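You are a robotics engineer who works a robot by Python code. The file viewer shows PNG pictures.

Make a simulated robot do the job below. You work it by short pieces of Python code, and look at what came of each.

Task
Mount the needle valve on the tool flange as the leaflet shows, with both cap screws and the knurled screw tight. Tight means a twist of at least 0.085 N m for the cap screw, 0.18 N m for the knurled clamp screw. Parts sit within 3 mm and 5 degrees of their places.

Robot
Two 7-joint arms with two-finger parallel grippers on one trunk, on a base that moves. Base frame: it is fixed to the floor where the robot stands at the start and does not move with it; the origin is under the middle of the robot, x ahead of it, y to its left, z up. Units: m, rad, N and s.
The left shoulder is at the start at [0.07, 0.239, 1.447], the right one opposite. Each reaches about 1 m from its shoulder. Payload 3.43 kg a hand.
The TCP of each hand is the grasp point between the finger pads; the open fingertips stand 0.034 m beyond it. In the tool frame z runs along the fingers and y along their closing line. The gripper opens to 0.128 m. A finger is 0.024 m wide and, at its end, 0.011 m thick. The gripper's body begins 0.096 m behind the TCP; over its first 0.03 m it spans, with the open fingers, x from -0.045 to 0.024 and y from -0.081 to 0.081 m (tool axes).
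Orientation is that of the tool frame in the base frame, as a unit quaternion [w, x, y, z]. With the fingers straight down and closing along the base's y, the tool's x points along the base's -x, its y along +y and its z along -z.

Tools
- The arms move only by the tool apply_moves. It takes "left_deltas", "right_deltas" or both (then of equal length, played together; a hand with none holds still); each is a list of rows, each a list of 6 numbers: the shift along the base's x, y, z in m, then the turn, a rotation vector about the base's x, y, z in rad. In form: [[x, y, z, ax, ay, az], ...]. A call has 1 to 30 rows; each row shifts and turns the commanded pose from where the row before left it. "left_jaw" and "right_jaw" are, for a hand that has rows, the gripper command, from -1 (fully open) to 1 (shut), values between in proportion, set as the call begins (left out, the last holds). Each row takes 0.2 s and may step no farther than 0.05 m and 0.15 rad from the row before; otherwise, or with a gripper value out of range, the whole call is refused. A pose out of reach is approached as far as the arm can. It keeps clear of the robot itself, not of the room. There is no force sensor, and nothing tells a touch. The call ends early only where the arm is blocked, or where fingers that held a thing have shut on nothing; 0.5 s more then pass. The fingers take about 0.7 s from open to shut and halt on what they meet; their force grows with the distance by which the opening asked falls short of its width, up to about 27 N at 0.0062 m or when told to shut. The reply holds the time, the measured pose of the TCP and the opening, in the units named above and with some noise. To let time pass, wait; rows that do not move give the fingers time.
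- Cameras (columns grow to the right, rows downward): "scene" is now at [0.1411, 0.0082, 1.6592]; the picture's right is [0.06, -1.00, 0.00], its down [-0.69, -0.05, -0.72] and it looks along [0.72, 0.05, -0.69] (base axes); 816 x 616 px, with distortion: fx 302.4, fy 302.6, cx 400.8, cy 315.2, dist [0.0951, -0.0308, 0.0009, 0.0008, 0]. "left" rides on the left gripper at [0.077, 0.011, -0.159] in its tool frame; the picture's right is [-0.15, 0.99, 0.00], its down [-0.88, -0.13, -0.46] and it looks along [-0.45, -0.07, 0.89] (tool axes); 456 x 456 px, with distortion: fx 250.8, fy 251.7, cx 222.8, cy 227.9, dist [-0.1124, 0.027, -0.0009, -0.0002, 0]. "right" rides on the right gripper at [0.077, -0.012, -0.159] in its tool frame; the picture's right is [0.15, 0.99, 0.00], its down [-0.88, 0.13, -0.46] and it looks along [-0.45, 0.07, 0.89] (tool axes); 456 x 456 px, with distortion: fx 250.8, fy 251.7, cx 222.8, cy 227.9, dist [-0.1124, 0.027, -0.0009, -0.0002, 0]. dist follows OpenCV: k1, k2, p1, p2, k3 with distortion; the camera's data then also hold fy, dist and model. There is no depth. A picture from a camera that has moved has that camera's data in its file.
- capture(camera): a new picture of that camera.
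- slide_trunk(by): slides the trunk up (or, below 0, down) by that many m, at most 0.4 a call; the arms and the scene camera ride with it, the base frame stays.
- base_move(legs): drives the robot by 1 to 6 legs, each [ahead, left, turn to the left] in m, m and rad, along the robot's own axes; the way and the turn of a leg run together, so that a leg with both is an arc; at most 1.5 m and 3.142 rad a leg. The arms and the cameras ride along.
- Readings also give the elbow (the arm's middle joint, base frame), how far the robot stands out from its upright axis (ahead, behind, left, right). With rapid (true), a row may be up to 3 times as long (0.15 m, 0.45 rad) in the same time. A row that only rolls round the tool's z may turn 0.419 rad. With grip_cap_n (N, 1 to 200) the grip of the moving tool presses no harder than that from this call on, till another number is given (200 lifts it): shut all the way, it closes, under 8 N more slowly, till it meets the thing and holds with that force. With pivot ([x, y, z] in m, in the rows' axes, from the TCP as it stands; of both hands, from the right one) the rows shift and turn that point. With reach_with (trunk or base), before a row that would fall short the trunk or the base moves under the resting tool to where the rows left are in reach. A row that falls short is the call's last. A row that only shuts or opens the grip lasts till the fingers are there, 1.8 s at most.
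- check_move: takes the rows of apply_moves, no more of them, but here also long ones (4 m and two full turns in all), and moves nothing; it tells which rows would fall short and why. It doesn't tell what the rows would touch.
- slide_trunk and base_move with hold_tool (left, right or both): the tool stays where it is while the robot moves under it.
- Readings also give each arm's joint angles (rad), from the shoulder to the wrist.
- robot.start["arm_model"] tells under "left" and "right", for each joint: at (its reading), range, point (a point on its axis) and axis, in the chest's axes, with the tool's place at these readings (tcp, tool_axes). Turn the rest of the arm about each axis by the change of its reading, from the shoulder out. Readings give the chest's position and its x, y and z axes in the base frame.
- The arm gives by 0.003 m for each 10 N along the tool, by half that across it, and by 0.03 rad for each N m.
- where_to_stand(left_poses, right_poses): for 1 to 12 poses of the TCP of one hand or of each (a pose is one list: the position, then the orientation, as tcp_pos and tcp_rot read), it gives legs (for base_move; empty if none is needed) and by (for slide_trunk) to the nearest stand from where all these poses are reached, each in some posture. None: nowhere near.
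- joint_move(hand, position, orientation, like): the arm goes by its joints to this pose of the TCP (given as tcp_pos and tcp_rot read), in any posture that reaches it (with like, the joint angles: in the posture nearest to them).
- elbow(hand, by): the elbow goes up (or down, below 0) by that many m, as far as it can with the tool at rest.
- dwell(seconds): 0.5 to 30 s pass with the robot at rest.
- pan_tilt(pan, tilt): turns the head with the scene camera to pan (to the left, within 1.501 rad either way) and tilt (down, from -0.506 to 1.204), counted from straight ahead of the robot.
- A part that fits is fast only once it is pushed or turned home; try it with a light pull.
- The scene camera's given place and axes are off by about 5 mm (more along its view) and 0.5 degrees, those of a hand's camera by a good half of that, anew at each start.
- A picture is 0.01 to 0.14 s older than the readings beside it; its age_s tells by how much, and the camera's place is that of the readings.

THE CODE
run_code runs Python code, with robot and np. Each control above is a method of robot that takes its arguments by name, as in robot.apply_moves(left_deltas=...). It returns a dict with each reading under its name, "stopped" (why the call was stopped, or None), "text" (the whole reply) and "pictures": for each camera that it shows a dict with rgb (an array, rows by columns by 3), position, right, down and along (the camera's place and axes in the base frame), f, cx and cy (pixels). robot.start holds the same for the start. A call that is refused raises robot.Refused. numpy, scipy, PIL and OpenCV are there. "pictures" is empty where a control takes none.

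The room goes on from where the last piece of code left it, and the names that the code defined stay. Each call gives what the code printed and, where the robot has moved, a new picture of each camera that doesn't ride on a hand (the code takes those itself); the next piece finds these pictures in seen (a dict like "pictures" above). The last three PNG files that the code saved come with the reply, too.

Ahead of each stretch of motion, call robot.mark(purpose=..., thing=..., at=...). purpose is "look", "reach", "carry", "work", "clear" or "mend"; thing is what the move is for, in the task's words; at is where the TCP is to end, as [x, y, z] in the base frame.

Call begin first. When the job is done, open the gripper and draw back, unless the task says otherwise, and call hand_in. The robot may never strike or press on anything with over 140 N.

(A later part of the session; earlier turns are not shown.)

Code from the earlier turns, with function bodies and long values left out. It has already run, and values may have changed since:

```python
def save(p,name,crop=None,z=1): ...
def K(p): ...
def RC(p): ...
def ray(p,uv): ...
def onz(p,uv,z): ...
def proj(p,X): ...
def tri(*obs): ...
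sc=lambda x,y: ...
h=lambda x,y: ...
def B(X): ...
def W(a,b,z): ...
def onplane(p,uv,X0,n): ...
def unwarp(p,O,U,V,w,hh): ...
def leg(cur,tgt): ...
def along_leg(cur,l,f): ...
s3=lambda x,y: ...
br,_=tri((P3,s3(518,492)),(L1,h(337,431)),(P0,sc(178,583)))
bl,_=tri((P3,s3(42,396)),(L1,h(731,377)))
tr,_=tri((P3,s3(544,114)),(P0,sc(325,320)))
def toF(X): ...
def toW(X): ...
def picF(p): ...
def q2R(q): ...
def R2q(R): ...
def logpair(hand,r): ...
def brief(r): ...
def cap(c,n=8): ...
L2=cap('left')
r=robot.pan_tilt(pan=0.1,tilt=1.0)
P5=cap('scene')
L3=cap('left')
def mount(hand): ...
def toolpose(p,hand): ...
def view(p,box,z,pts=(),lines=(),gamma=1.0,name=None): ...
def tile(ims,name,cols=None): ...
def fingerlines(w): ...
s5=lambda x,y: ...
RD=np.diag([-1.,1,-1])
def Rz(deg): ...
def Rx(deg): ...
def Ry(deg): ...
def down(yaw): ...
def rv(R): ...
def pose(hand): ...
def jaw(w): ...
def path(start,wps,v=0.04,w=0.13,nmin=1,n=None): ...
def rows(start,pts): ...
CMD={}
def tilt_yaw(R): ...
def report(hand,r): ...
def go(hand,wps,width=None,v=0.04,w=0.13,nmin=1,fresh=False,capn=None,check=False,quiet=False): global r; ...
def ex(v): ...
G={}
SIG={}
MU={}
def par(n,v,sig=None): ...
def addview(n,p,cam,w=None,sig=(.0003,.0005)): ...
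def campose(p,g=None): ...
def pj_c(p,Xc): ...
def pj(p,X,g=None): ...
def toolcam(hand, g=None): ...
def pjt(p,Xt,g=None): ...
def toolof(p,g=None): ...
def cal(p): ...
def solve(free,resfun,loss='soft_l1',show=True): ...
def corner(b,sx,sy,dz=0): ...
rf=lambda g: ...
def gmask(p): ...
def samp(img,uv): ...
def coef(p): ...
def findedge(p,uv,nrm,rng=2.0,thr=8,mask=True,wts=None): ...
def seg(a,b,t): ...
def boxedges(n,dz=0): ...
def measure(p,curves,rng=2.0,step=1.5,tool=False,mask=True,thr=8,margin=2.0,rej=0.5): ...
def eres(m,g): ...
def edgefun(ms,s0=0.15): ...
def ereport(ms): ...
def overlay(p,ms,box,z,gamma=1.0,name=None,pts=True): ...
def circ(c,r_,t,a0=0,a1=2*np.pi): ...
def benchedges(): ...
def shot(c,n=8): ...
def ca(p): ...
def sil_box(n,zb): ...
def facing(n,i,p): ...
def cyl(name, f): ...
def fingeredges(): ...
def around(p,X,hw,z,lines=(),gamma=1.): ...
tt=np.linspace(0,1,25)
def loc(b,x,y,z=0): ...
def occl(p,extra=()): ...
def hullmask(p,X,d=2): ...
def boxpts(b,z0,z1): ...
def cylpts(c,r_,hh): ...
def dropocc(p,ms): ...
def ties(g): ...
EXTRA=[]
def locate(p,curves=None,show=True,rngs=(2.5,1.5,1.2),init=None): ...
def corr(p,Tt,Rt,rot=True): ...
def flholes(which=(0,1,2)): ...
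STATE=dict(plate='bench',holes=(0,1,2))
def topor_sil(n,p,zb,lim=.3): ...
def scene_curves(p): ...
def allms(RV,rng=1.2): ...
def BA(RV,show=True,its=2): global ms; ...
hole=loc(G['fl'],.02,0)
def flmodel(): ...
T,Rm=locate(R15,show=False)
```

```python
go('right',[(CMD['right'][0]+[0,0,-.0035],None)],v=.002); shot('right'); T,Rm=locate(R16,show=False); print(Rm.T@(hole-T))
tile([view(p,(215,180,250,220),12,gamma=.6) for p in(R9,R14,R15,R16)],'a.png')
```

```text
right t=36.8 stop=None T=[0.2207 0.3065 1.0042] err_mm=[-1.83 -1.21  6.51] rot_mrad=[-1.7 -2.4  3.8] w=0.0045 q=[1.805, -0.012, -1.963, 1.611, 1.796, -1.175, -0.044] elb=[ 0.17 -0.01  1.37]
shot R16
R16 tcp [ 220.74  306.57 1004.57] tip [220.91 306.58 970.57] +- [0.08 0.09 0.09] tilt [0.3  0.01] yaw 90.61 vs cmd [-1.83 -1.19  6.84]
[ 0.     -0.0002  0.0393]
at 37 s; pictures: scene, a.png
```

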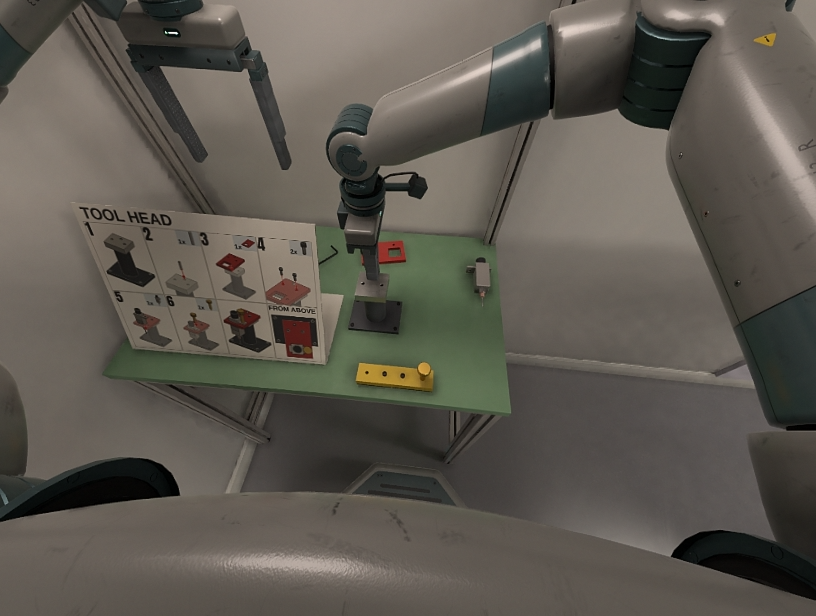

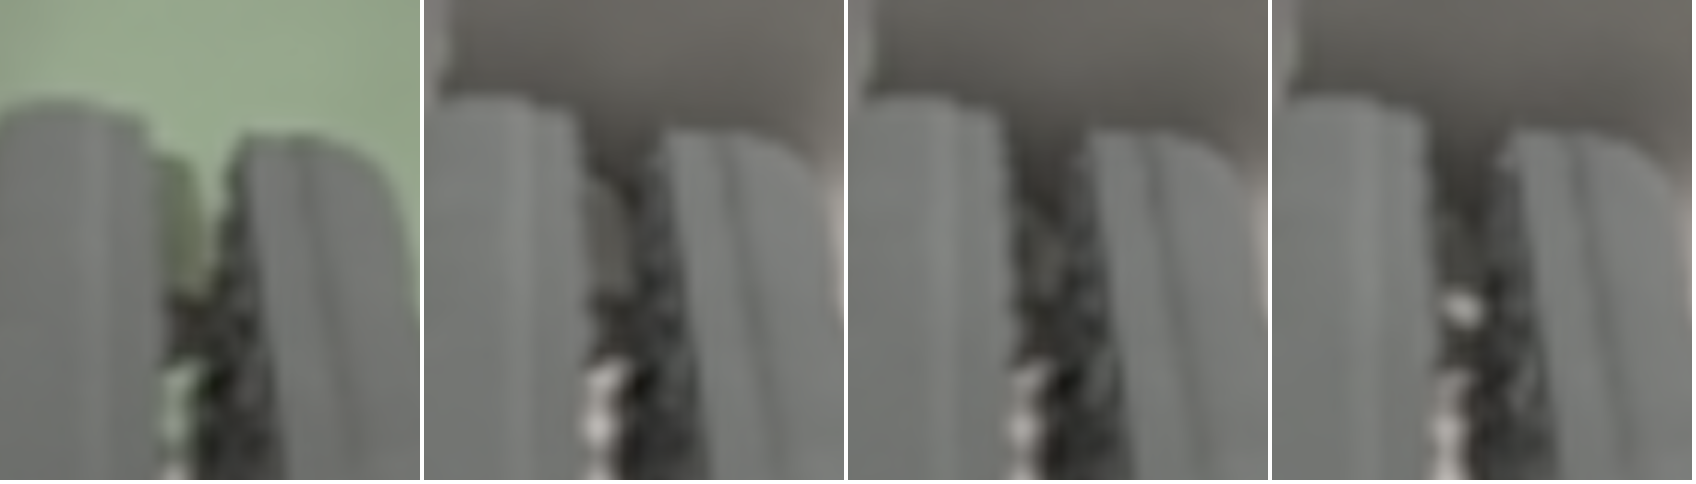

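```python
for p in(R10,R12,R13,R14,R15,R16): print(p['name'],np.round(p['img'][200:216,229:232].mean((1,2))).astype(int))
# leaflet: step 4 and step 2 panels
brF,blF,trF=toF(br),toF(bl),toF(tr)
ims=[]
for p in(L2,L3,P5):
    im=unwarp(cal(p),trF+blF-brF,brF-blF,brF-trF,2100,1500); ims.append(im[200:900,1530:2100])
tile(ims,'a.png')
```

```text
R10 [ 61  62  61  58  37  20  20  24  22  31  78 116  90  75  90 105]
R12 [60 61 62 59 38 20 22 26 24 29 66 98 75 64 79 97]
R13 [52 53 55 52 35 20 21 25 23 29 66 98 75 65 79 96]
R14 [ 41  42  45  44  31  21  24  28  26  30  67 100  77  65  79  97]
R15 [28 28 31 32 27 19 22 26 25 25 49 72 57 49 64 83]
R16 [28 29 30 32 59 93 71 36 27 26 32 62 60 54 63 87]
at 37 s; pictures: a.png
```

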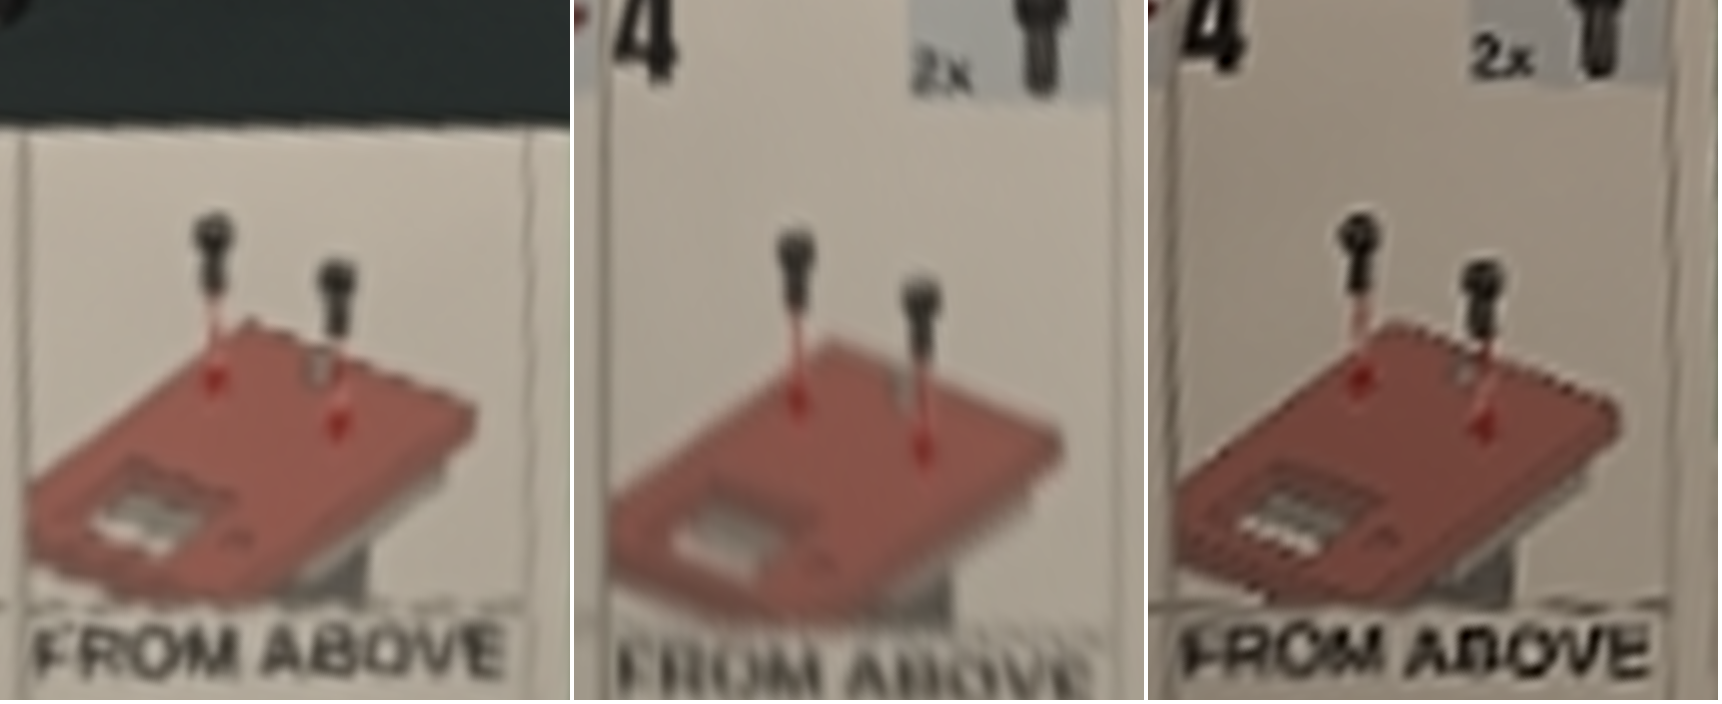

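```python
robot.mark(purpose="clear",thing="dowel pin",at=list(toW(hole+[0,0,.07])))
go('right',[(CMD['right'][0]+[0,0,.005],None)],v=.01)
STATE['holes']=(1,2)
pg=loc(G['pl0'],.005,0); pyaw=np.degrees(G['pl0'][3]); print(pg,pyaw,G['pl0'])
c=CMD['right'][0]
go('right',[(c+[0,0,.025],None),([.31,.315,1.02],down(96)),([pg[0],pg[1],.94],down(pyaw)),([pg[0],pg[1],.875],down(pyaw))],check=True)
go('right',[(c,None)],width=.02)
```

```text
right t=37.4 stop=None T=[0.2198 0.307  1.0043] err_mm=[-2.73 -0.8   1.56] rot_mrad=[1.2 0.1 5. ] w=0.0047 q=[1.805, -0.009, -1.962, 1.614, 1.798, -1.175, -0.044] elb=[ 0.17 -0.01  1.37]
[0.4064 0.3234 0.8498] 102.84158709017781 [0.4075 0.3185 0.8498 1.7949 0.0598 0.0369]
every row is in reach
right t=38.0 stop=None T=[0.221  0.3074 1.0031] err_mm=[-1.58 -0.38  0.34] rot_mrad=[-1.3  0.6  5.4] w=0.0197 q=[1.805, -0.01, -1.963, 1.616, 1.796, -1.175, -0.042] elb=[ 0.17 -0.01  1.37]
at 38 s; pictures: scene
```

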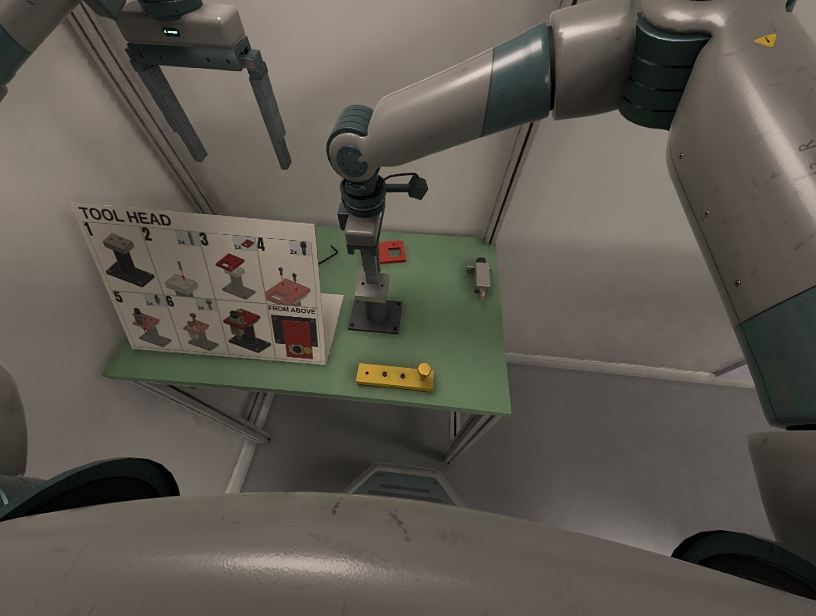

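```python
shot('right'); locate(R17,show=False)
robot.mark(purpose="reach",thing="red adapter plate",at=list(toW([pg[0],pg[1],.876])))
go('right',[(c+[0,0,.025],None),([.305,.315,1.025],down(96))],width=.098); shot('right'); locate(R18)
go('right',[([pg[0]+.001,pg[1]+.001,.925],down(pyaw))]); shot('right'); locate(R19)
save(R18,'a.png',z=2); save(R19,'b.png',z=2)
tile([around(p,hole,15,14,[circ(hole,.003,tt),circ(hole+[0,0,.014],.003,tt)],gamma=.7) for p in(R17,R18)],'c.png')
```

```text
shot R17
R17 tcp [ 220.31  306.07 1002.96] tip [220.36 306.03 968.96] +- [0.08 0.16 0.09] tilt [ 0.09 -0.05] yaw 90.66 vs cmd [-2.27 -1.7   0.23]
right t=39.4 stop=None T=[0.3026 0.3147 1.0243] err_mm=[-2.38 -0.28 -0.72] rot_mrad=[-2.3  6.4 -1.5] w=0.0977 q=[1.77, -0.054, -1.927, 1.29, 1.874, -1.285, -0.405] elb=[0.17 0.01 1.35]
shot R18

R18: tray_f(60) +0.07/0.05  tray_l(12) +0.02/0.08  tray_b(80) +0.09/0.10  tray_r(9) -0.01/0.09  fl_f(20) +0.02/0.09  fl_b(15) +0.12/0.09  fl_r(38) +0.01/0.11  bp_fs(16) +0.19/0.08  bp_ls(15) +0.02/0.14  bp_bs(55) -0.28/0.07  bp_rs(40) +0.06/0.16  bf(33) -0.33/0.27  pl0_f(36) -0.02/0.06  pl0_r(59) +0.07/0.07  
v [-0.    0.08  0.1  -0.57  3.88  1.56]
R18 tcp [ 302.26  314.56 1024.13] tip [301.9  314.43 990.13] +- [0.09 0.09 0.11] tilt [-0.61 -0.22] yaw 95.92 vs cmd [-2.74 -0.44 -0.87]
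right t=42.1 stop=None T=[0.4063 0.3261 0.924 ] err_mm=[-1.1   1.66 -0.97] rot_mrad=[-2.1 -0.7 -2.9] w=0.0977 q=[1.492, -0.274, -1.918, 0.562, 1.805, -1.332, -0.967] elb=[0.15 0.11 1.24]
shot R19

R19: bp_fs(17) +0.16/0.11  bp_bs(52) +0.53/0.09  pl0_l(42) +0.27/0.46  
v [-1.49  1.85 -0.78 -3.97 -2.84 -1.12]
R19 tcp [407.93 328.56 925.72] tip [408.   328.62 891.72] +- [0.28 0.8  0.56] tilt [0.13 0.1 ] yaw 102.64 vs cmd [0.51 4.14 0.72]
R17 origin 212 187; R18 origin 296 191;
at 42 s; pictures: scene, a.png, b.png, c.png
```

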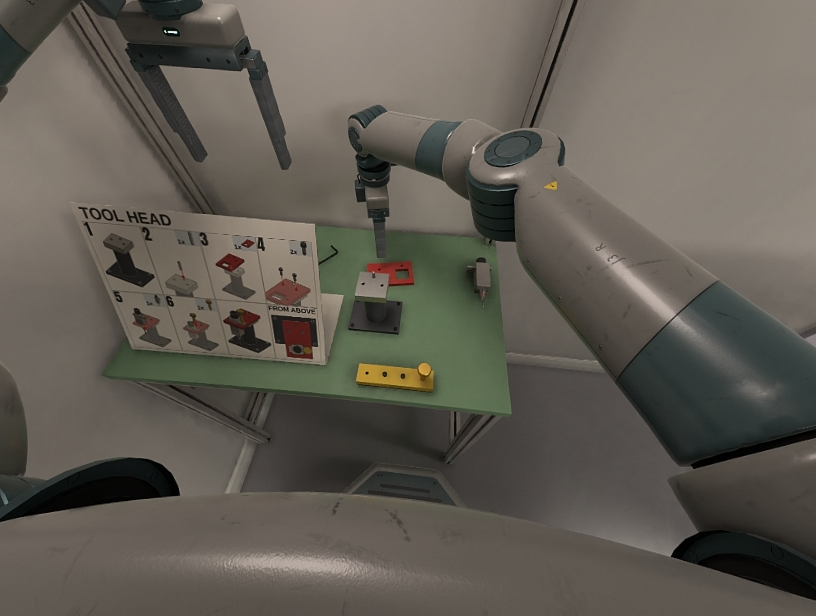

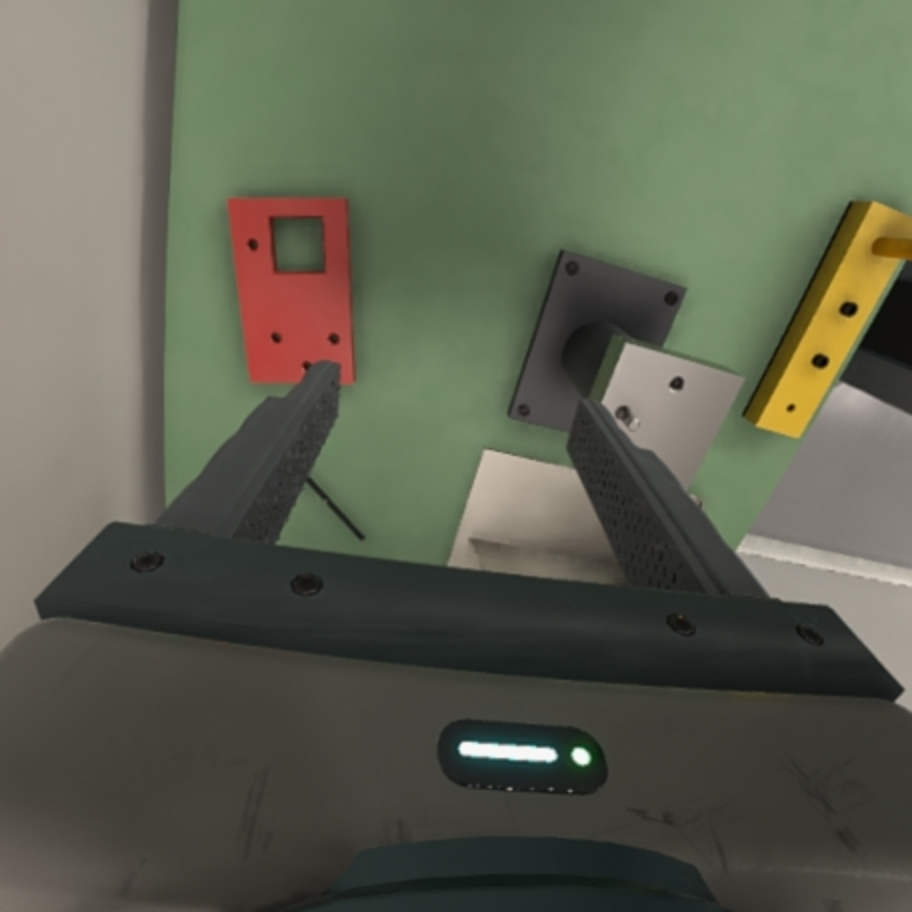

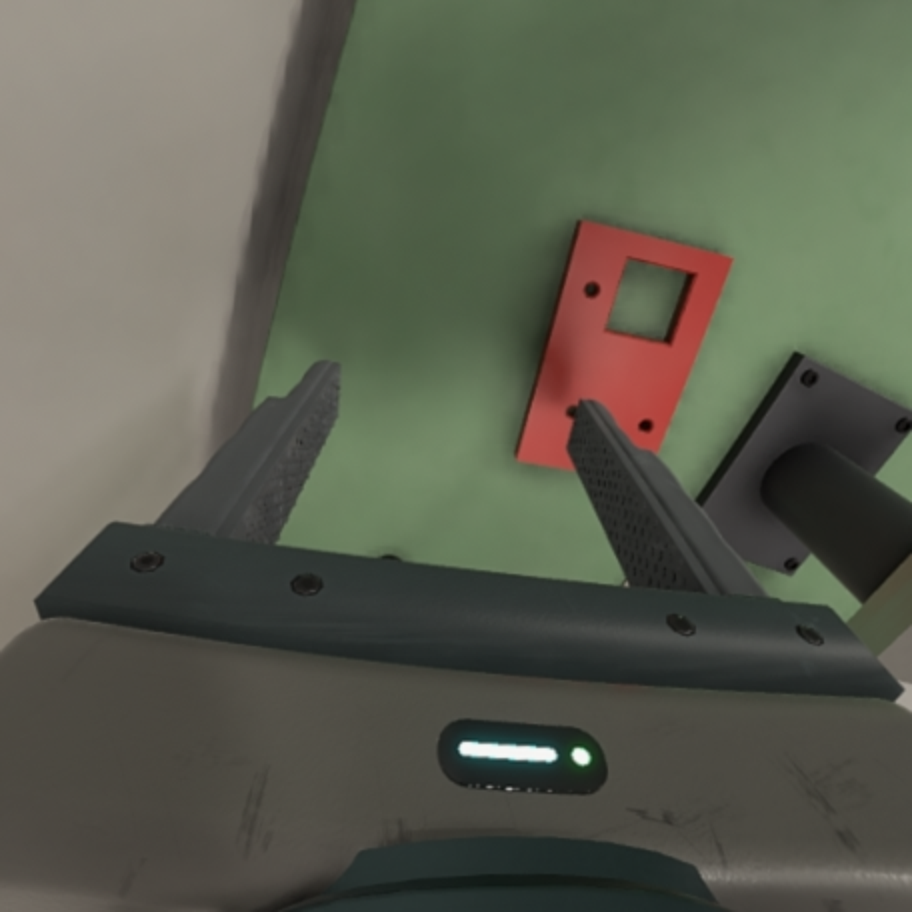

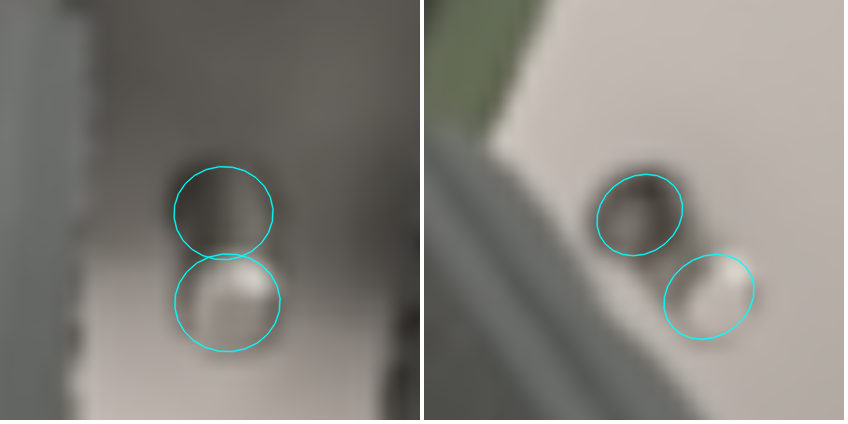

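```python
STATE['plate']='moved'; R19['state']['plate']='moved'; G['v_R19'][:]=0
locate(R19); brief(r)
shot('scene'); shot('left'); locate(P8); locate(L6,init=L5)
pc=[onz(cal(R19),h(*uv),.8498) for uv in((582,220),(733,258),(518,460),(591,289),(646,425),(573,411))]
print(np.array(pc))
save(P8,'a.png',(280,200,560,430),4); save(L6,'b.png',z=2)
```

```text
R19: bp_fs(20) +0.06/0.16  bp_bs(50) +0.05/0.04  
v [ 0.94  0.19  0.41 -0.5  -0.54 -1.58]
R19 tcp [405.82 326.13 923.65] tip [405.88 326.06 889.65] +- [0.38 0.95 0.66] tilt [ 0.1  -0.12] yaw 102.72 vs cmd [-1.6   1.71 -1.35]
t 42.1 stopped None out [0.794, 0.299, 0.626, 0.311] base [-0.3202  0.1952] 0.0002 chest z 1.2768
  left [0.2714 0.5138 1.2024] w 0.128 q [1.606, 0.843, -1.164, 1.749, -1.466, 1.99, -2.21] elbow [0.0554 0.7358 1.3026]
  right [0.4052 0.324  0.9235] w 0.0977 q [1.492, -0.274, -1.918, 0.562, 1.805, -1.332, -0.967] elbow [0.1536 0.1056 1.2359]
shot P8
shot L6

P8: tray_f(46) -0.01/0.12  tray_l(9) +0.01/0.14  tray_b(34) +0.02/0.15  tray_r(9) -0.08/0.11  fl_f(18) +0.11/0.12  fl_l(13) -0.01/0.09  fl_b(15) +0.08/0.11  bp_fs(31) -0.05/0.11  bp_ls(14) +0.02/0.22  bp_bs(7) -0.12/0.16  bp_rs(18) +0.00/0.14  br(49) -0.06/0.18  

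L6: tray_f(44) +0.03/0.06  tray_l(15) +0.05/0.08  tray_b(51) +0.11/0.13  fl_f(23) -0.01/0.14  fl_l(13) -0.00/0.06  fl_b(19) -0.12/0.12  fl_r(23) +0.05/0.09  bp_fs(15) +0.01/0.09  bp_bs(18) +0.02/0.12  bf(64) +0.00/0.08  
v [ 0.46  0.95  0.11  1.94 -0.53 -4.95]
L6 tcp [ 271.12  512.65 1201.53] tip [ 270.96  512.51 1167.53] +- [0.29 0.35 0.45] tilt [-0.26 -0.23] yaw 0.43 vs cmd None
[[0.3815 0.2397 0.8498]
 [0.3094 0.2259 0.8498]
 [0.3582 0.3565 0.8498]
 [0.364  0.2644 0.8498]
 [0.3045 0.3135 0.8498]
 [0.344  0.321  0.8498]]
at 42 s; pictures: a.png, b.png
```

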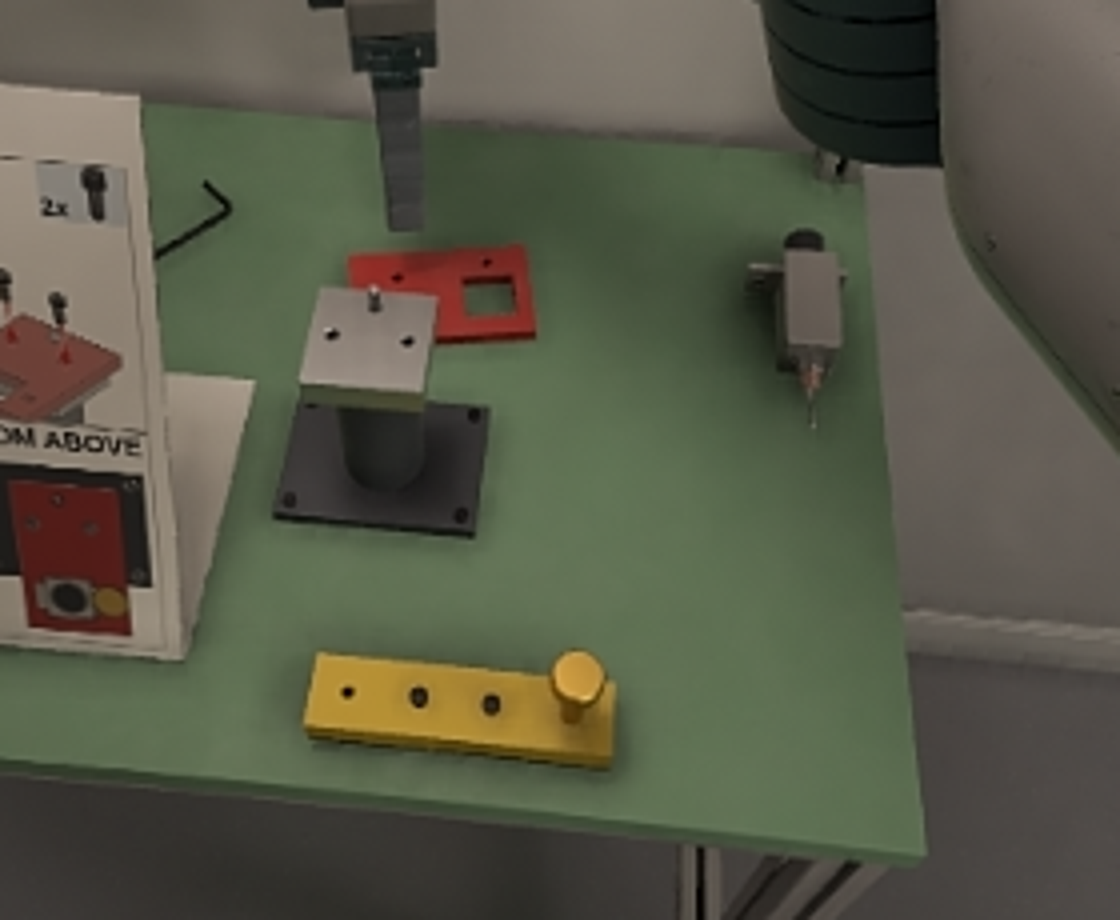

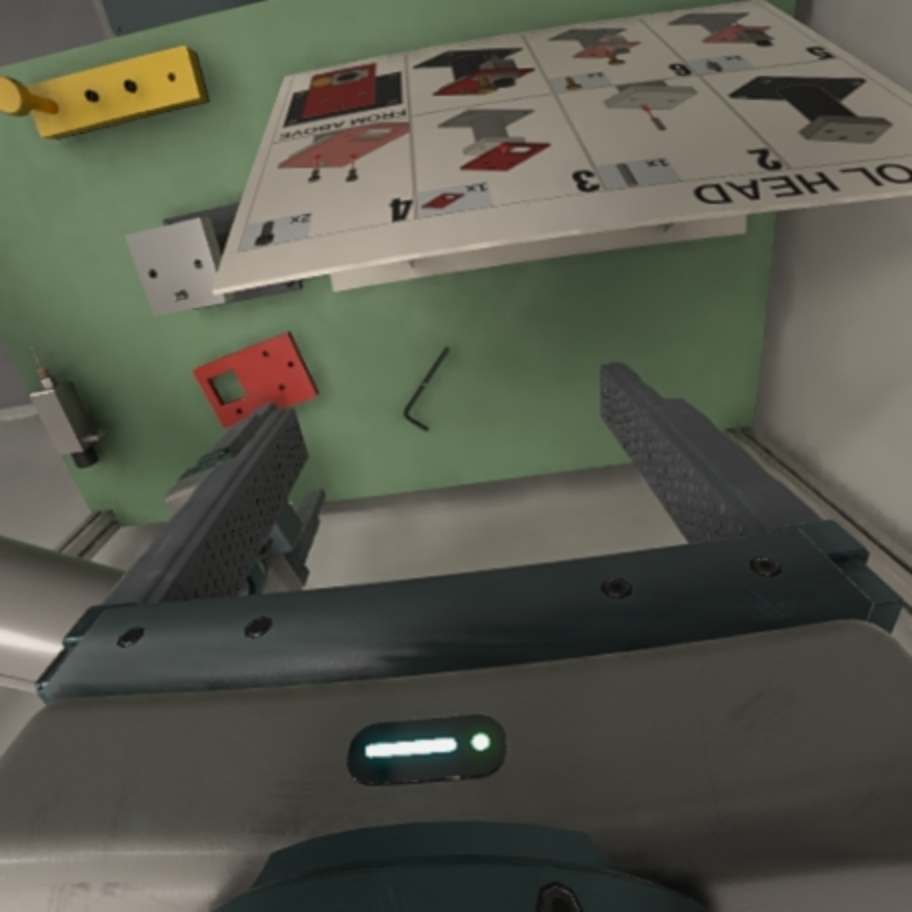

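```python
a=np.arctan2(*(pc[2]-pc[0])[1::-1]); cen=(pc[1]+pc[2])/2
par('pl1',[cen[0],cen[1],.8498,a,.0598,.0369],[.01,.01,.0003,.05,.0001,.0001]); print(G['pl1'])
pg=loc(G['pl1'],.005,0); pyaw=np.degrees(a)
robot.mark(purpose="reach",thing="red adapter plate",at=list(toW([pg[0],pg[1],.876])))
go('right',[([pg[0]+.001,pg[1],.905],down(pyaw))],width=.092,v=.03); shot('right'); locate(R20)
save(R20,'b.png',z=2)
```

```text
[0.3338 0.2912 0.8498 1.7675 0.0598 0.0369]
right t=43.6 stop=None T=[0.3311 0.2934 0.9062] err_mm=[-2.72 -2.69  1.2 ] rot_mrad=[-1.9  2.6  0. ] w=0.0917 q=[1.578, -0.061, -1.998, 1.157, 1.756, -1.183, -0.583] elb=[0.18 0.01 1.26]
shot R20

R20: tray_b(15) +0.06/0.07  fl_r(19) -0.00/0.11  bp_fs(27) +0.13/0.10  bp_ls(9) +0.01/0.13  bp_bs(36) +0.05/0.05  bp_rs(46) +0.02/0.24  
v [ 0.14 -0.71  0.74 -1.92  0.55 -0.12]
R20 tcp [331.32 293.31 905.27] tip [331.19 293.28 871.27] +- [0.14 0.2  0.31] tilt [-0.22 -0.06] yaw 101.27 vs cmd [-2.48 -2.79  0.27]
at 44 s; pictures: scene, b.png
```

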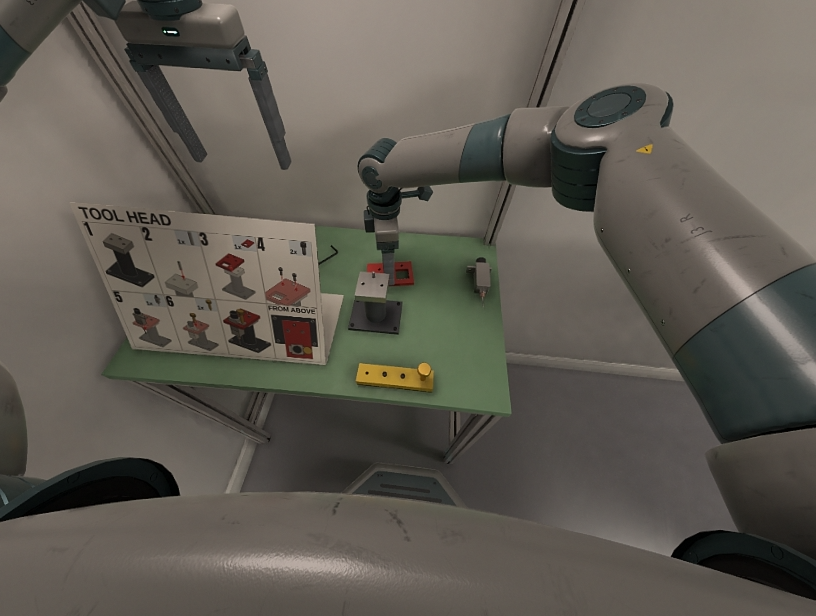

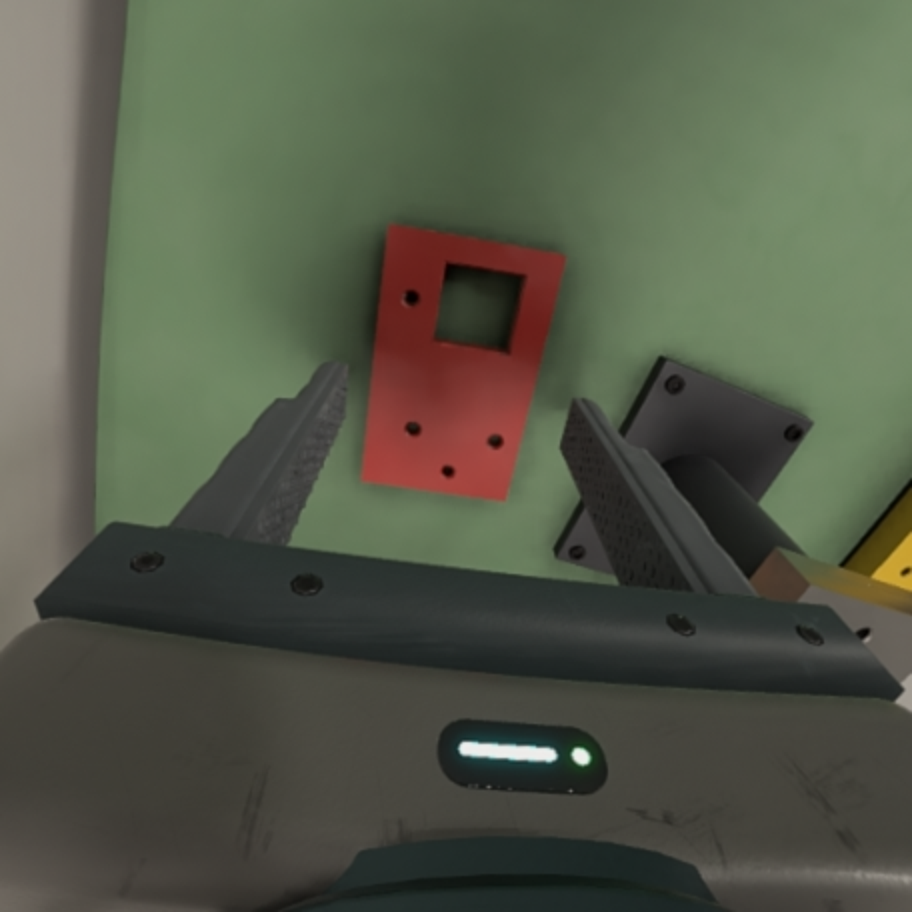

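```python
# plate frame: origin between the screw holes on the top face
par('PD',[.032,-.0876,.032,-.0418,.009],[.002,.002,.002,.002,.002])   # back, front, left, right, thickness
par('PW',[-.06,0,.0165,.0165],.003); par('PH',[.02,.02,-.06,-.029],.002); par('PR',[.0036,.0036,.0036],.001)
def fr(b): return b[:3],ex(np.array([b[4],b[5],0]))@ex(np.array([0,0,b[3]]))
def xf(fn): 
    return fn
def platecurves(n,p,tool=False,holes=(0,1,2,3),win=True,lim=.45,R0=None,skip=()):
    def tr_(g,X):
        o,R=fr(g[n]); R=R if R0 is None else R0@R
        return o+X@R.T
    o,R=fr(G[n]); R=R if R0 is None else R0@R
    cp=R.T@((toolcam(p['cam'])[0] if tool else campose(p)[0])-o)
    oc=lambda g,z=0:[np.array([g['PD'][i],g['PD'][j],z]) for i,j in((1,3),(1,2),(0,2),(0,3),(1,3))]
    wc=lambda g,z=0:[np.array([g['PW'][0]+a*g['PW'][2],g['PW'][1]+b*g['PW'][3],z]) for a,b in((-1,-1),(-1,1),(1,1),(1,-1),(-1,-1))]
    N=np.array([[-1,0],[0,1],[1,0],[0,-1.]]); L=[]
    for nm,cf,sg in(('o',oc,1),('w',wc,-1))[:2 if win else 1]:
        for i in range(4):
            if nm+'flbr'[i] in skip: continue
            c=cf(G); f=sg*N[i]@(cp-c[i])[:2]/cp[2]; rel=f*.25/np.linalg.norm(cp)
            if f<=0.01 or rel>lim*.5: L.append((f'{n}_{nm}'+'flbr'[i],lambda g,t,p,i=i,cf=cf:tr_(g,seg(cf(g)[i],cf(g)[i+1],t))))
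            if rel>lim*.6: L.append((f'{n}_{nm}'+'flbr'[i]+'s',lambda g,t,p,i=i,cf=cf:tr_(g,seg(cf(g,-g['PD'][4])[i],cf(g,-g['PD'][4])[i+1],t))))
    hc=lambda g:[(g['PH'][0],0,0),(0,g['PH'][1],0),(0,-g['PH'][1],0),(g['PH'][2],g['PH'][3],0)]
    Hs=[(f'{n}_h{i}',lambda g,t,p,i=i:tr_(g,circ(hc(g)[i],g['PR'][[0,1,1,2][i]],t))) for i in holes]
    return L,Hs
def measplate(n,p,rng,tool=False,**k):
    L,Hs=platecurves(n,p,tool,**k)
    m=measure(p,L,rng=rng,tool=tool)+measure(p,Hs,rng=rng,tool=tool,margin=.3,step=1,rej=0)
    if tool:
        if 'mask' not in p: p['mask']=gmask(p)
        for q in m:
            k_=p['mask'][q['e'][:,1].round().astype(int),q['e'][:,0].round().astype(int)]==0
            for a in('t','e','n'): q[a]=q[a][k_]
    return [q for q in m if len(q['t'])>5]
for n,b in(('pA','pl0'),('pB','pl1')): par(n,np.r_[loc(G[b],.028,.005),G[b][3],0,0],[.01,.01,.01,.05,1e-5,1e-5])
PV=[('pA',R10),('pA',R18),('pB',R19),('pB',R20)]
for it in range(4):
    ms=[]
    for n,p in PV: ms+=dropocc(p,measure(p,[c for c in scene_curves(p) if not c[0].startswith('pl0')],rng=1.2))+measplate(n,p,2.5 if it==0 else 1.2,holes=(0,1,2,3) if p is R20 else (1,3) if p is R19 else ())
    if it>1:
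        for m in ms: m['w']=1/np.sqrt(1+np.mean(eres(m,G)**2)/.3**2)
    ef=edgefun(ms)
    o=solve(['pA','pB','PD','PW','PH','PR']+['v_'+p['name'] for n,p in PV],lambda g:np.r_[ef(g),(np.array([g['pA'][2],g['pB'][2]])-g['PD'][4]-g['bench'][2])/2e-4],show=it==3)
ereport(ms); overlay(R20,ms,(160,100,310,270),6,name='a.png')
T,Rm=toolof(R20); print(T,tilt_yaw(Rm),G['bench'])
```

```text
pA [ 397.06  344.33  849.15 1793.61    0.     -0.  ] +- [0.2  0.2  0.25 1.51 0.01 0.01]
pB [ 323.99  315.52  849.03 1759.13    0.      0.  ] +- [0.15 0.19 0.23 1.5  0.01 0.01]
PD [ 32.5  -87.46  31.97 -42.1    8.58] +- [0.12 0.15 0.11 0.12 0.17]
PW [-60.09   0.12  16.93  17.02] +- [0.13 0.12 0.06 0.05]
PH [ 19.87  19.97 -59.66 -28.67] +- [0.18 0.1  0.17 0.17]
PR [3.05 3.53 3.39] +- [0.1  0.07 0.08]
v_R10 [ 0.04 -0.2  -0.23  0.31  0.81  1.08] +- [0.17 0.41 0.2  1.18 0.53 0.42]
v_R18 [-0.03  0.18 -0.37 -0.47  3.13  1.59] +- [0.16 0.21 0.19 0.7  0.5  0.48]
v_R19 [ 1.27 -0.79  0.15  2.78  1.75 -1.47] +- [0.35 0.49 0.37 1.64 1.35 1.35]
v_R20 [ 0.17 -0.5   0.43 -1.54  0.12 -1.4 ] +- [0.24 0.21 0.26 0.67 1.   1.07]

R10: tray_f(65) +0.09/0.10  tray_l(14) +0.01/0.07  tray_b(86) +0.08/0.11  tray_r(17) +0.07/0.09  fl_f(28) -0.04/0.10  fl_b(7) -0.05/0.25  bp_fs(19) +0.11/0.10  bp_bs(33) -0.01/0.21  bp_rs(41) -0.14/0.18  bf(77) -0.10/0.16  pA_of(33) +0.02/0.11  pA_ol(59) -0.10/0.09  pA_ols(57) -0.01/0.09  pA_ob(29) +0.01/0.07  pA_or(58) +0.01/0.08  pA_wf(13) +0.02/0.20  pA_wl(15) +0.06/0.09  pA_wr(15) -0.30/0.11  pA_wrs(15) +0.12/0.10  
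R18: tray_f(60) +0.06/0.05  tray_l(12) +0.07/0.08  tray_b(79) +0.11/0.10  tray_r(9) +0.05/0.09  fl_f(20) +0.06/0.09  fl_b(15) +0.16/0.09  fl_r(38) +0.01/0.11  bp_fs(16) +0.11/0.07  bp_ls(15) +0.09/0.13  bp_bs(55) -0.14/0.07  bp_rs(40) +0.09/0.16  bf(33) -0.35/0.28  pA_of(36) +0.00/0.07  pA_or(59) +0.09/0.08  pA_wf(15) -0.03/0.13  pA_wl(16) +0.15/0.18  
R19: bp_fs(20) +0.03/0.21  bp_bs(50) +0.03/0.04  bp_rs(8) -0.52/0.13  pB_of(49) -0.01/0.08  pB_ol(60) +0.17/0.06  pB_ob(14) -0.02/0.06  pB_or(80) -0.21/0.09  pB_wf(20) +0.19/0.21  pB_wl(21) -0.06/0.22  pB_wls(21) -0.08/0.09  pB_wr(21) +0.47/0.28  pB_h1(9) +0.08/0.08  pB_h3(22) -0.21/0.17  
R20: tray_b(15) +0.07/0.07  fl_r(19) -0.01/0.11  bp_fs(28) +0.13/0.10  bp_ls(9) +0.07/0.13  bp_bs(36) +0.05/0.06  bp_rs(47) +0.13/0.26  pB_ol(81) -0.05/0.08  pB_ob(45) +0.01/0.07  pB_or(83) +0.07/0.08  pB_wf(24) -0.18/0.27  pB_wb(22) +0.00/0.09  pB_wr(24) -0.11/0.13  pB_h0(17) +0.00/0.19  pB_h1(21) -0.08/0.24  pB_h2(21) -0.00/0.31  pB_h3(21) +0.42/0.34  
[0.3314 0.2933 0.9056] (array([-0.1566, -0.062 ]), np.float64(101.32799810405537)) [0.004  0.0015 0.8405 0.0063]
at 44 s; pictures: a.png
```

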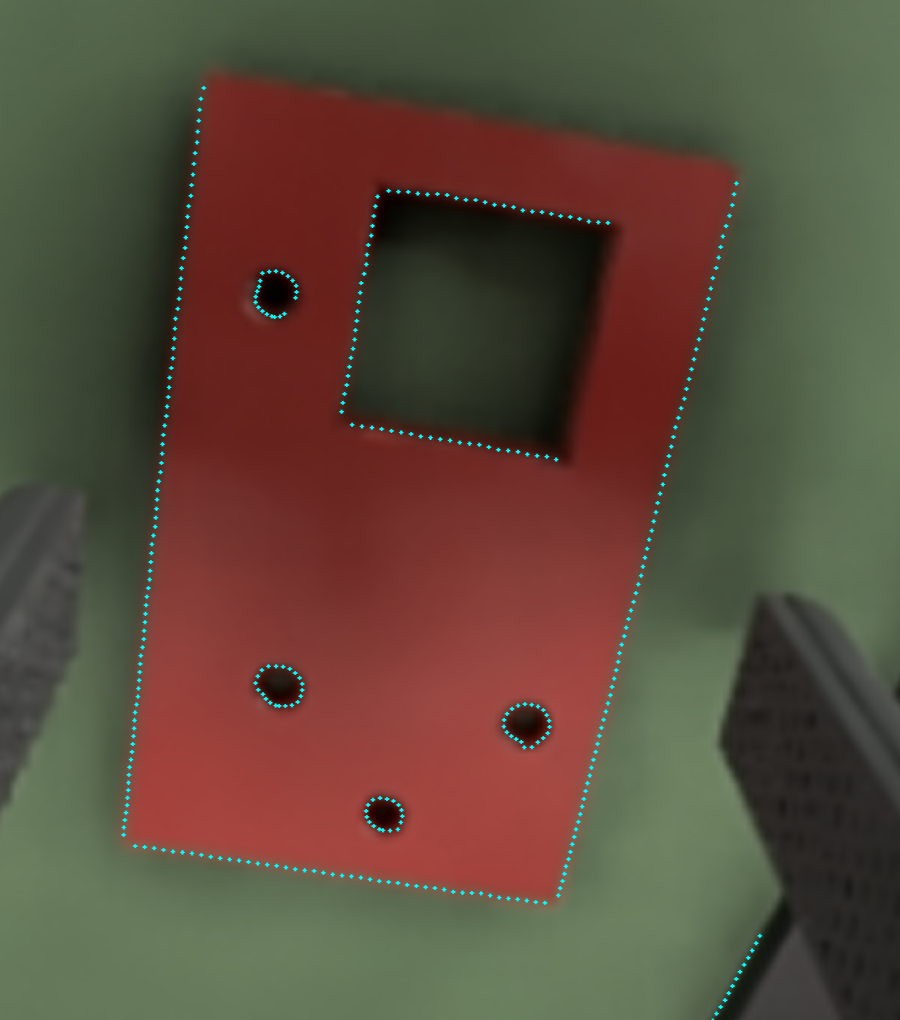

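```python
o_,R_=fr(G['pB']); G['pB'][:3]=o_+R_@[.0005,0,0]
for n,v in(('PD',[.032,-.088,.032,-.042,.008]),('PW',[-.06,0,.0168,.0168]),('PH',[.02,.02,-.06,-.029])): G[n][:]=v; MU[n][:]=v
o_,R_=fr(G['pB']); pg=o_+R_@[-.0234,-.005,0]; pyaw=np.degrees(G['pB'][3])
go('right',[corr(R20,[pg[0],pg[1],.8405+.0014+.034],down(pyaw))],v=.015); shot('right')
EXTRA[:]=[lambda p,rng:measplate('pB',p,rng,holes=(),win=False)]
T,Rm=locate(R21); print(Rm.T@(pg-T)); EXTRA[:]=[]
save(R21,'a.png',z=2)
```

```text
right t=45.5 stop=None T=[0.3334 0.2956 0.8766] err_mm=[-2.18 -1.16  1.26] rot_mrad=[-4.6  1.3 -2.6] w=0.0917 q=[1.543, -0.084, -2.035, 1.108, 1.754, -1.147, -0.59] elb=[0.18 0.02 1.25]
shot R21

R21: bp_fs(30) +0.06/0.15  bp_bs(28) +0.12/0.05  bp_rs(48) +0.00/0.20  pB_ol(91) +0.04/0.08  pB_ob(51) +0.02/0.12  pB_or(93) -0.00/0.08  
v [ 0.63 -0.17  0.22  0.84  0.38 -1.45]
R21 tcp [333.31 295.17 876.14] tip [333.38 295.   842.14] +- [0.06 0.12 0.17] tilt [ 0.11 -0.29] yaw 100.65 vs cmd [-2.3  -1.57  0.86]
[0.001  0.0004 0.0271]
at 46 s; pictures: scene, a.png
```

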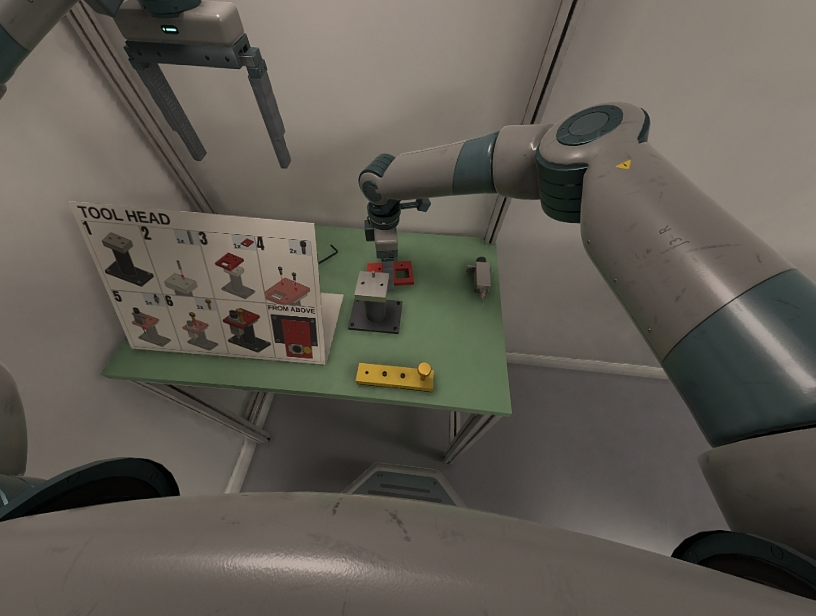

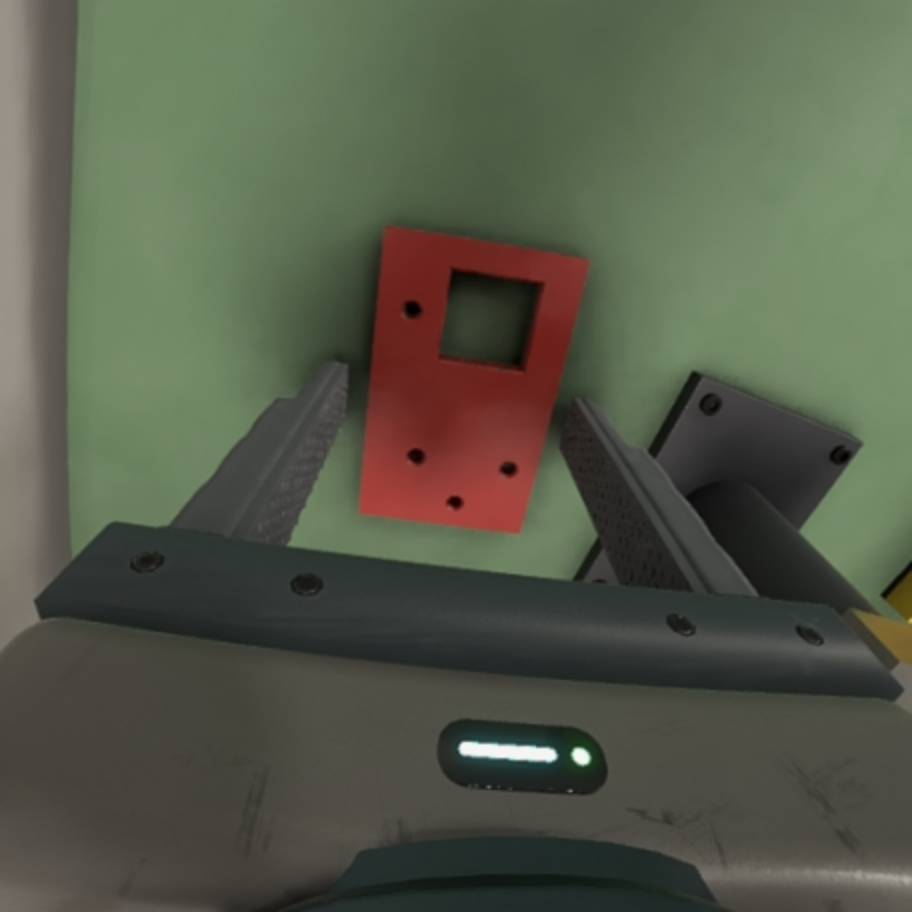

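```python
print('leaflet corner',tri((cal(L3),h(215,291)),(cal(P5),s5(139,96))))
pc_=dict(R21); ot,Rt_=toolcam('right'); pc_['position']=ot; pc_['right'],pc_['down'],pc_['along']=Rt_.T
print('body',onz(pc_,h(110,521),-.096),onz(pc_,h(830,606),-.096))
go('right',[(None,None)],width=0); shot('right')
T,Rm=toolof(R21); o_,R_=fr(G['pB']); 
def inhand(p,n='pT',free=True):
    for rng in(2.,1.2):
        ms=measplate(n,p,rng,tool=True,R0=RD,holes=(),lim=-1 if False else .45)
        for k in range(2):
            o=solve([n],edgefun(ms),show=(rng<2 and k==1))
            for m in ms: m['w']=(.4 if '_w' in m['name'] else 1)/np.sqrt(1+np.mean(eres(m,G)**2)/.3**2)
    ereport(ms); return ms
Rrel=RD.T@Rm.T@R_; e=rv(Rrel); par('pT',np.r_[Rm.T@(o_-T),e[2],e[0],e[1]],[.002,.002,.0002,.02,.002,.002]); print(G['pT'])
ms=inhand(R22); PT0=G['pT'].copy()
robot.mark(purpose="carry",thing="red adapter plate",at=list(toW(loc(G['fl'],-.0234,-.005,.0355))))
c=CMD['right'][0]
go('right',[(c+[0,0,.03],None),([.325,.297,1.0],down(35)),([.29,.299,1.035],down(10))],v=.03); shot('right'); STATE['plate']='hand'; locate(R23)
SIG['pT'][:]=[.002,.002,.001,.02,.005,.02]; ms=inhand(R23); save(R23,'a.png',z=2)
```

```text
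leaflet corner (array([0.2129, 0.3979, 1.1025]), [[-0.3, 0.4], [-0.2, 0.2]])
body [ 0.0221 -0.0643 -0.096 ] [ 0.0221  0.0646 -0.096 ]
right t=46.5 stop=None T=[0.3327 0.2962 0.8764] err_mm=[-2.94 -0.5   1.14] rot_mrad=[-2.8 -0.8 -1.2] w=0.0738 q=[1.543, -0.084, -2.033, 1.112, 1.751, -1.145, -0.586] elb=[0.18 0.02 1.25]
shot R22
[-0.0224  0.0054  0.027   0.0025  0.0009 -0.0053]
pT [-22.05   4.94  26.87   1.29   0.64  -5.6 ] +- [0.1  0.07 0.14 1.22 1.9  1.71]

R22: pT_ol(61) -0.04/0.08  pT_ob(51) +0.04/0.10  pT_or(53) +0.01/0.08  pT_wf(28) +0.32/0.21  pT_wl(18) +0.47/0.32  pT_wb(26) -0.08/0.08  pT_wbs(12) +0.30/0.31  pT_wr(27) -0.12/0.08  
right t=50.1 stop=None T=[0.288  0.2972 1.0358] err_mm=[-2.05 -1.84  0.83] rot_mrad=[-0.9  2.6  4.5] w=0.0738 q=[1.881, -0.037, -2.044, 1.4, 1.99, -1.175, 1.101] elb=[0.16 0.01 1.4 ]
shot R23

R23: fl_f(49) -0.06/0.10  fl_l(50) +0.02/0.08  fl_b(8) -0.36/0.52  bp_fs(13) +0.02/0.09  bp_rs(44) +0.03/0.12  
v [ 0.16  0.15 -1.1  -1.3   3.    2.36]
R23 tcp [ 287.64  297.26 1036.94] tip [ 287.53  297.37 1002.94] +- [0.12 0.24 0.41] tilt [-0.18  0.18] yaw 10.2 vs cmd [-2.36 -1.74  1.94]
pT [-22.14   5.06  27.12   2.68   2.3   -1.42] +- [0.19 0.1  0.28 1.66 4.17 4.74]

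R23: pT_ol(58) -0.23/0.15  pT_ob(51) +0.01/0.12  pT_or(53) -0.03/0.14  pT_wf(28) +0.95/0.08  pT_wl(11) +0.89/0.10  pT_wb(12) +0.31/0.11  pT_wbs(25) +0.27/0.10
at 50 s; pictures: scene, a.png
```

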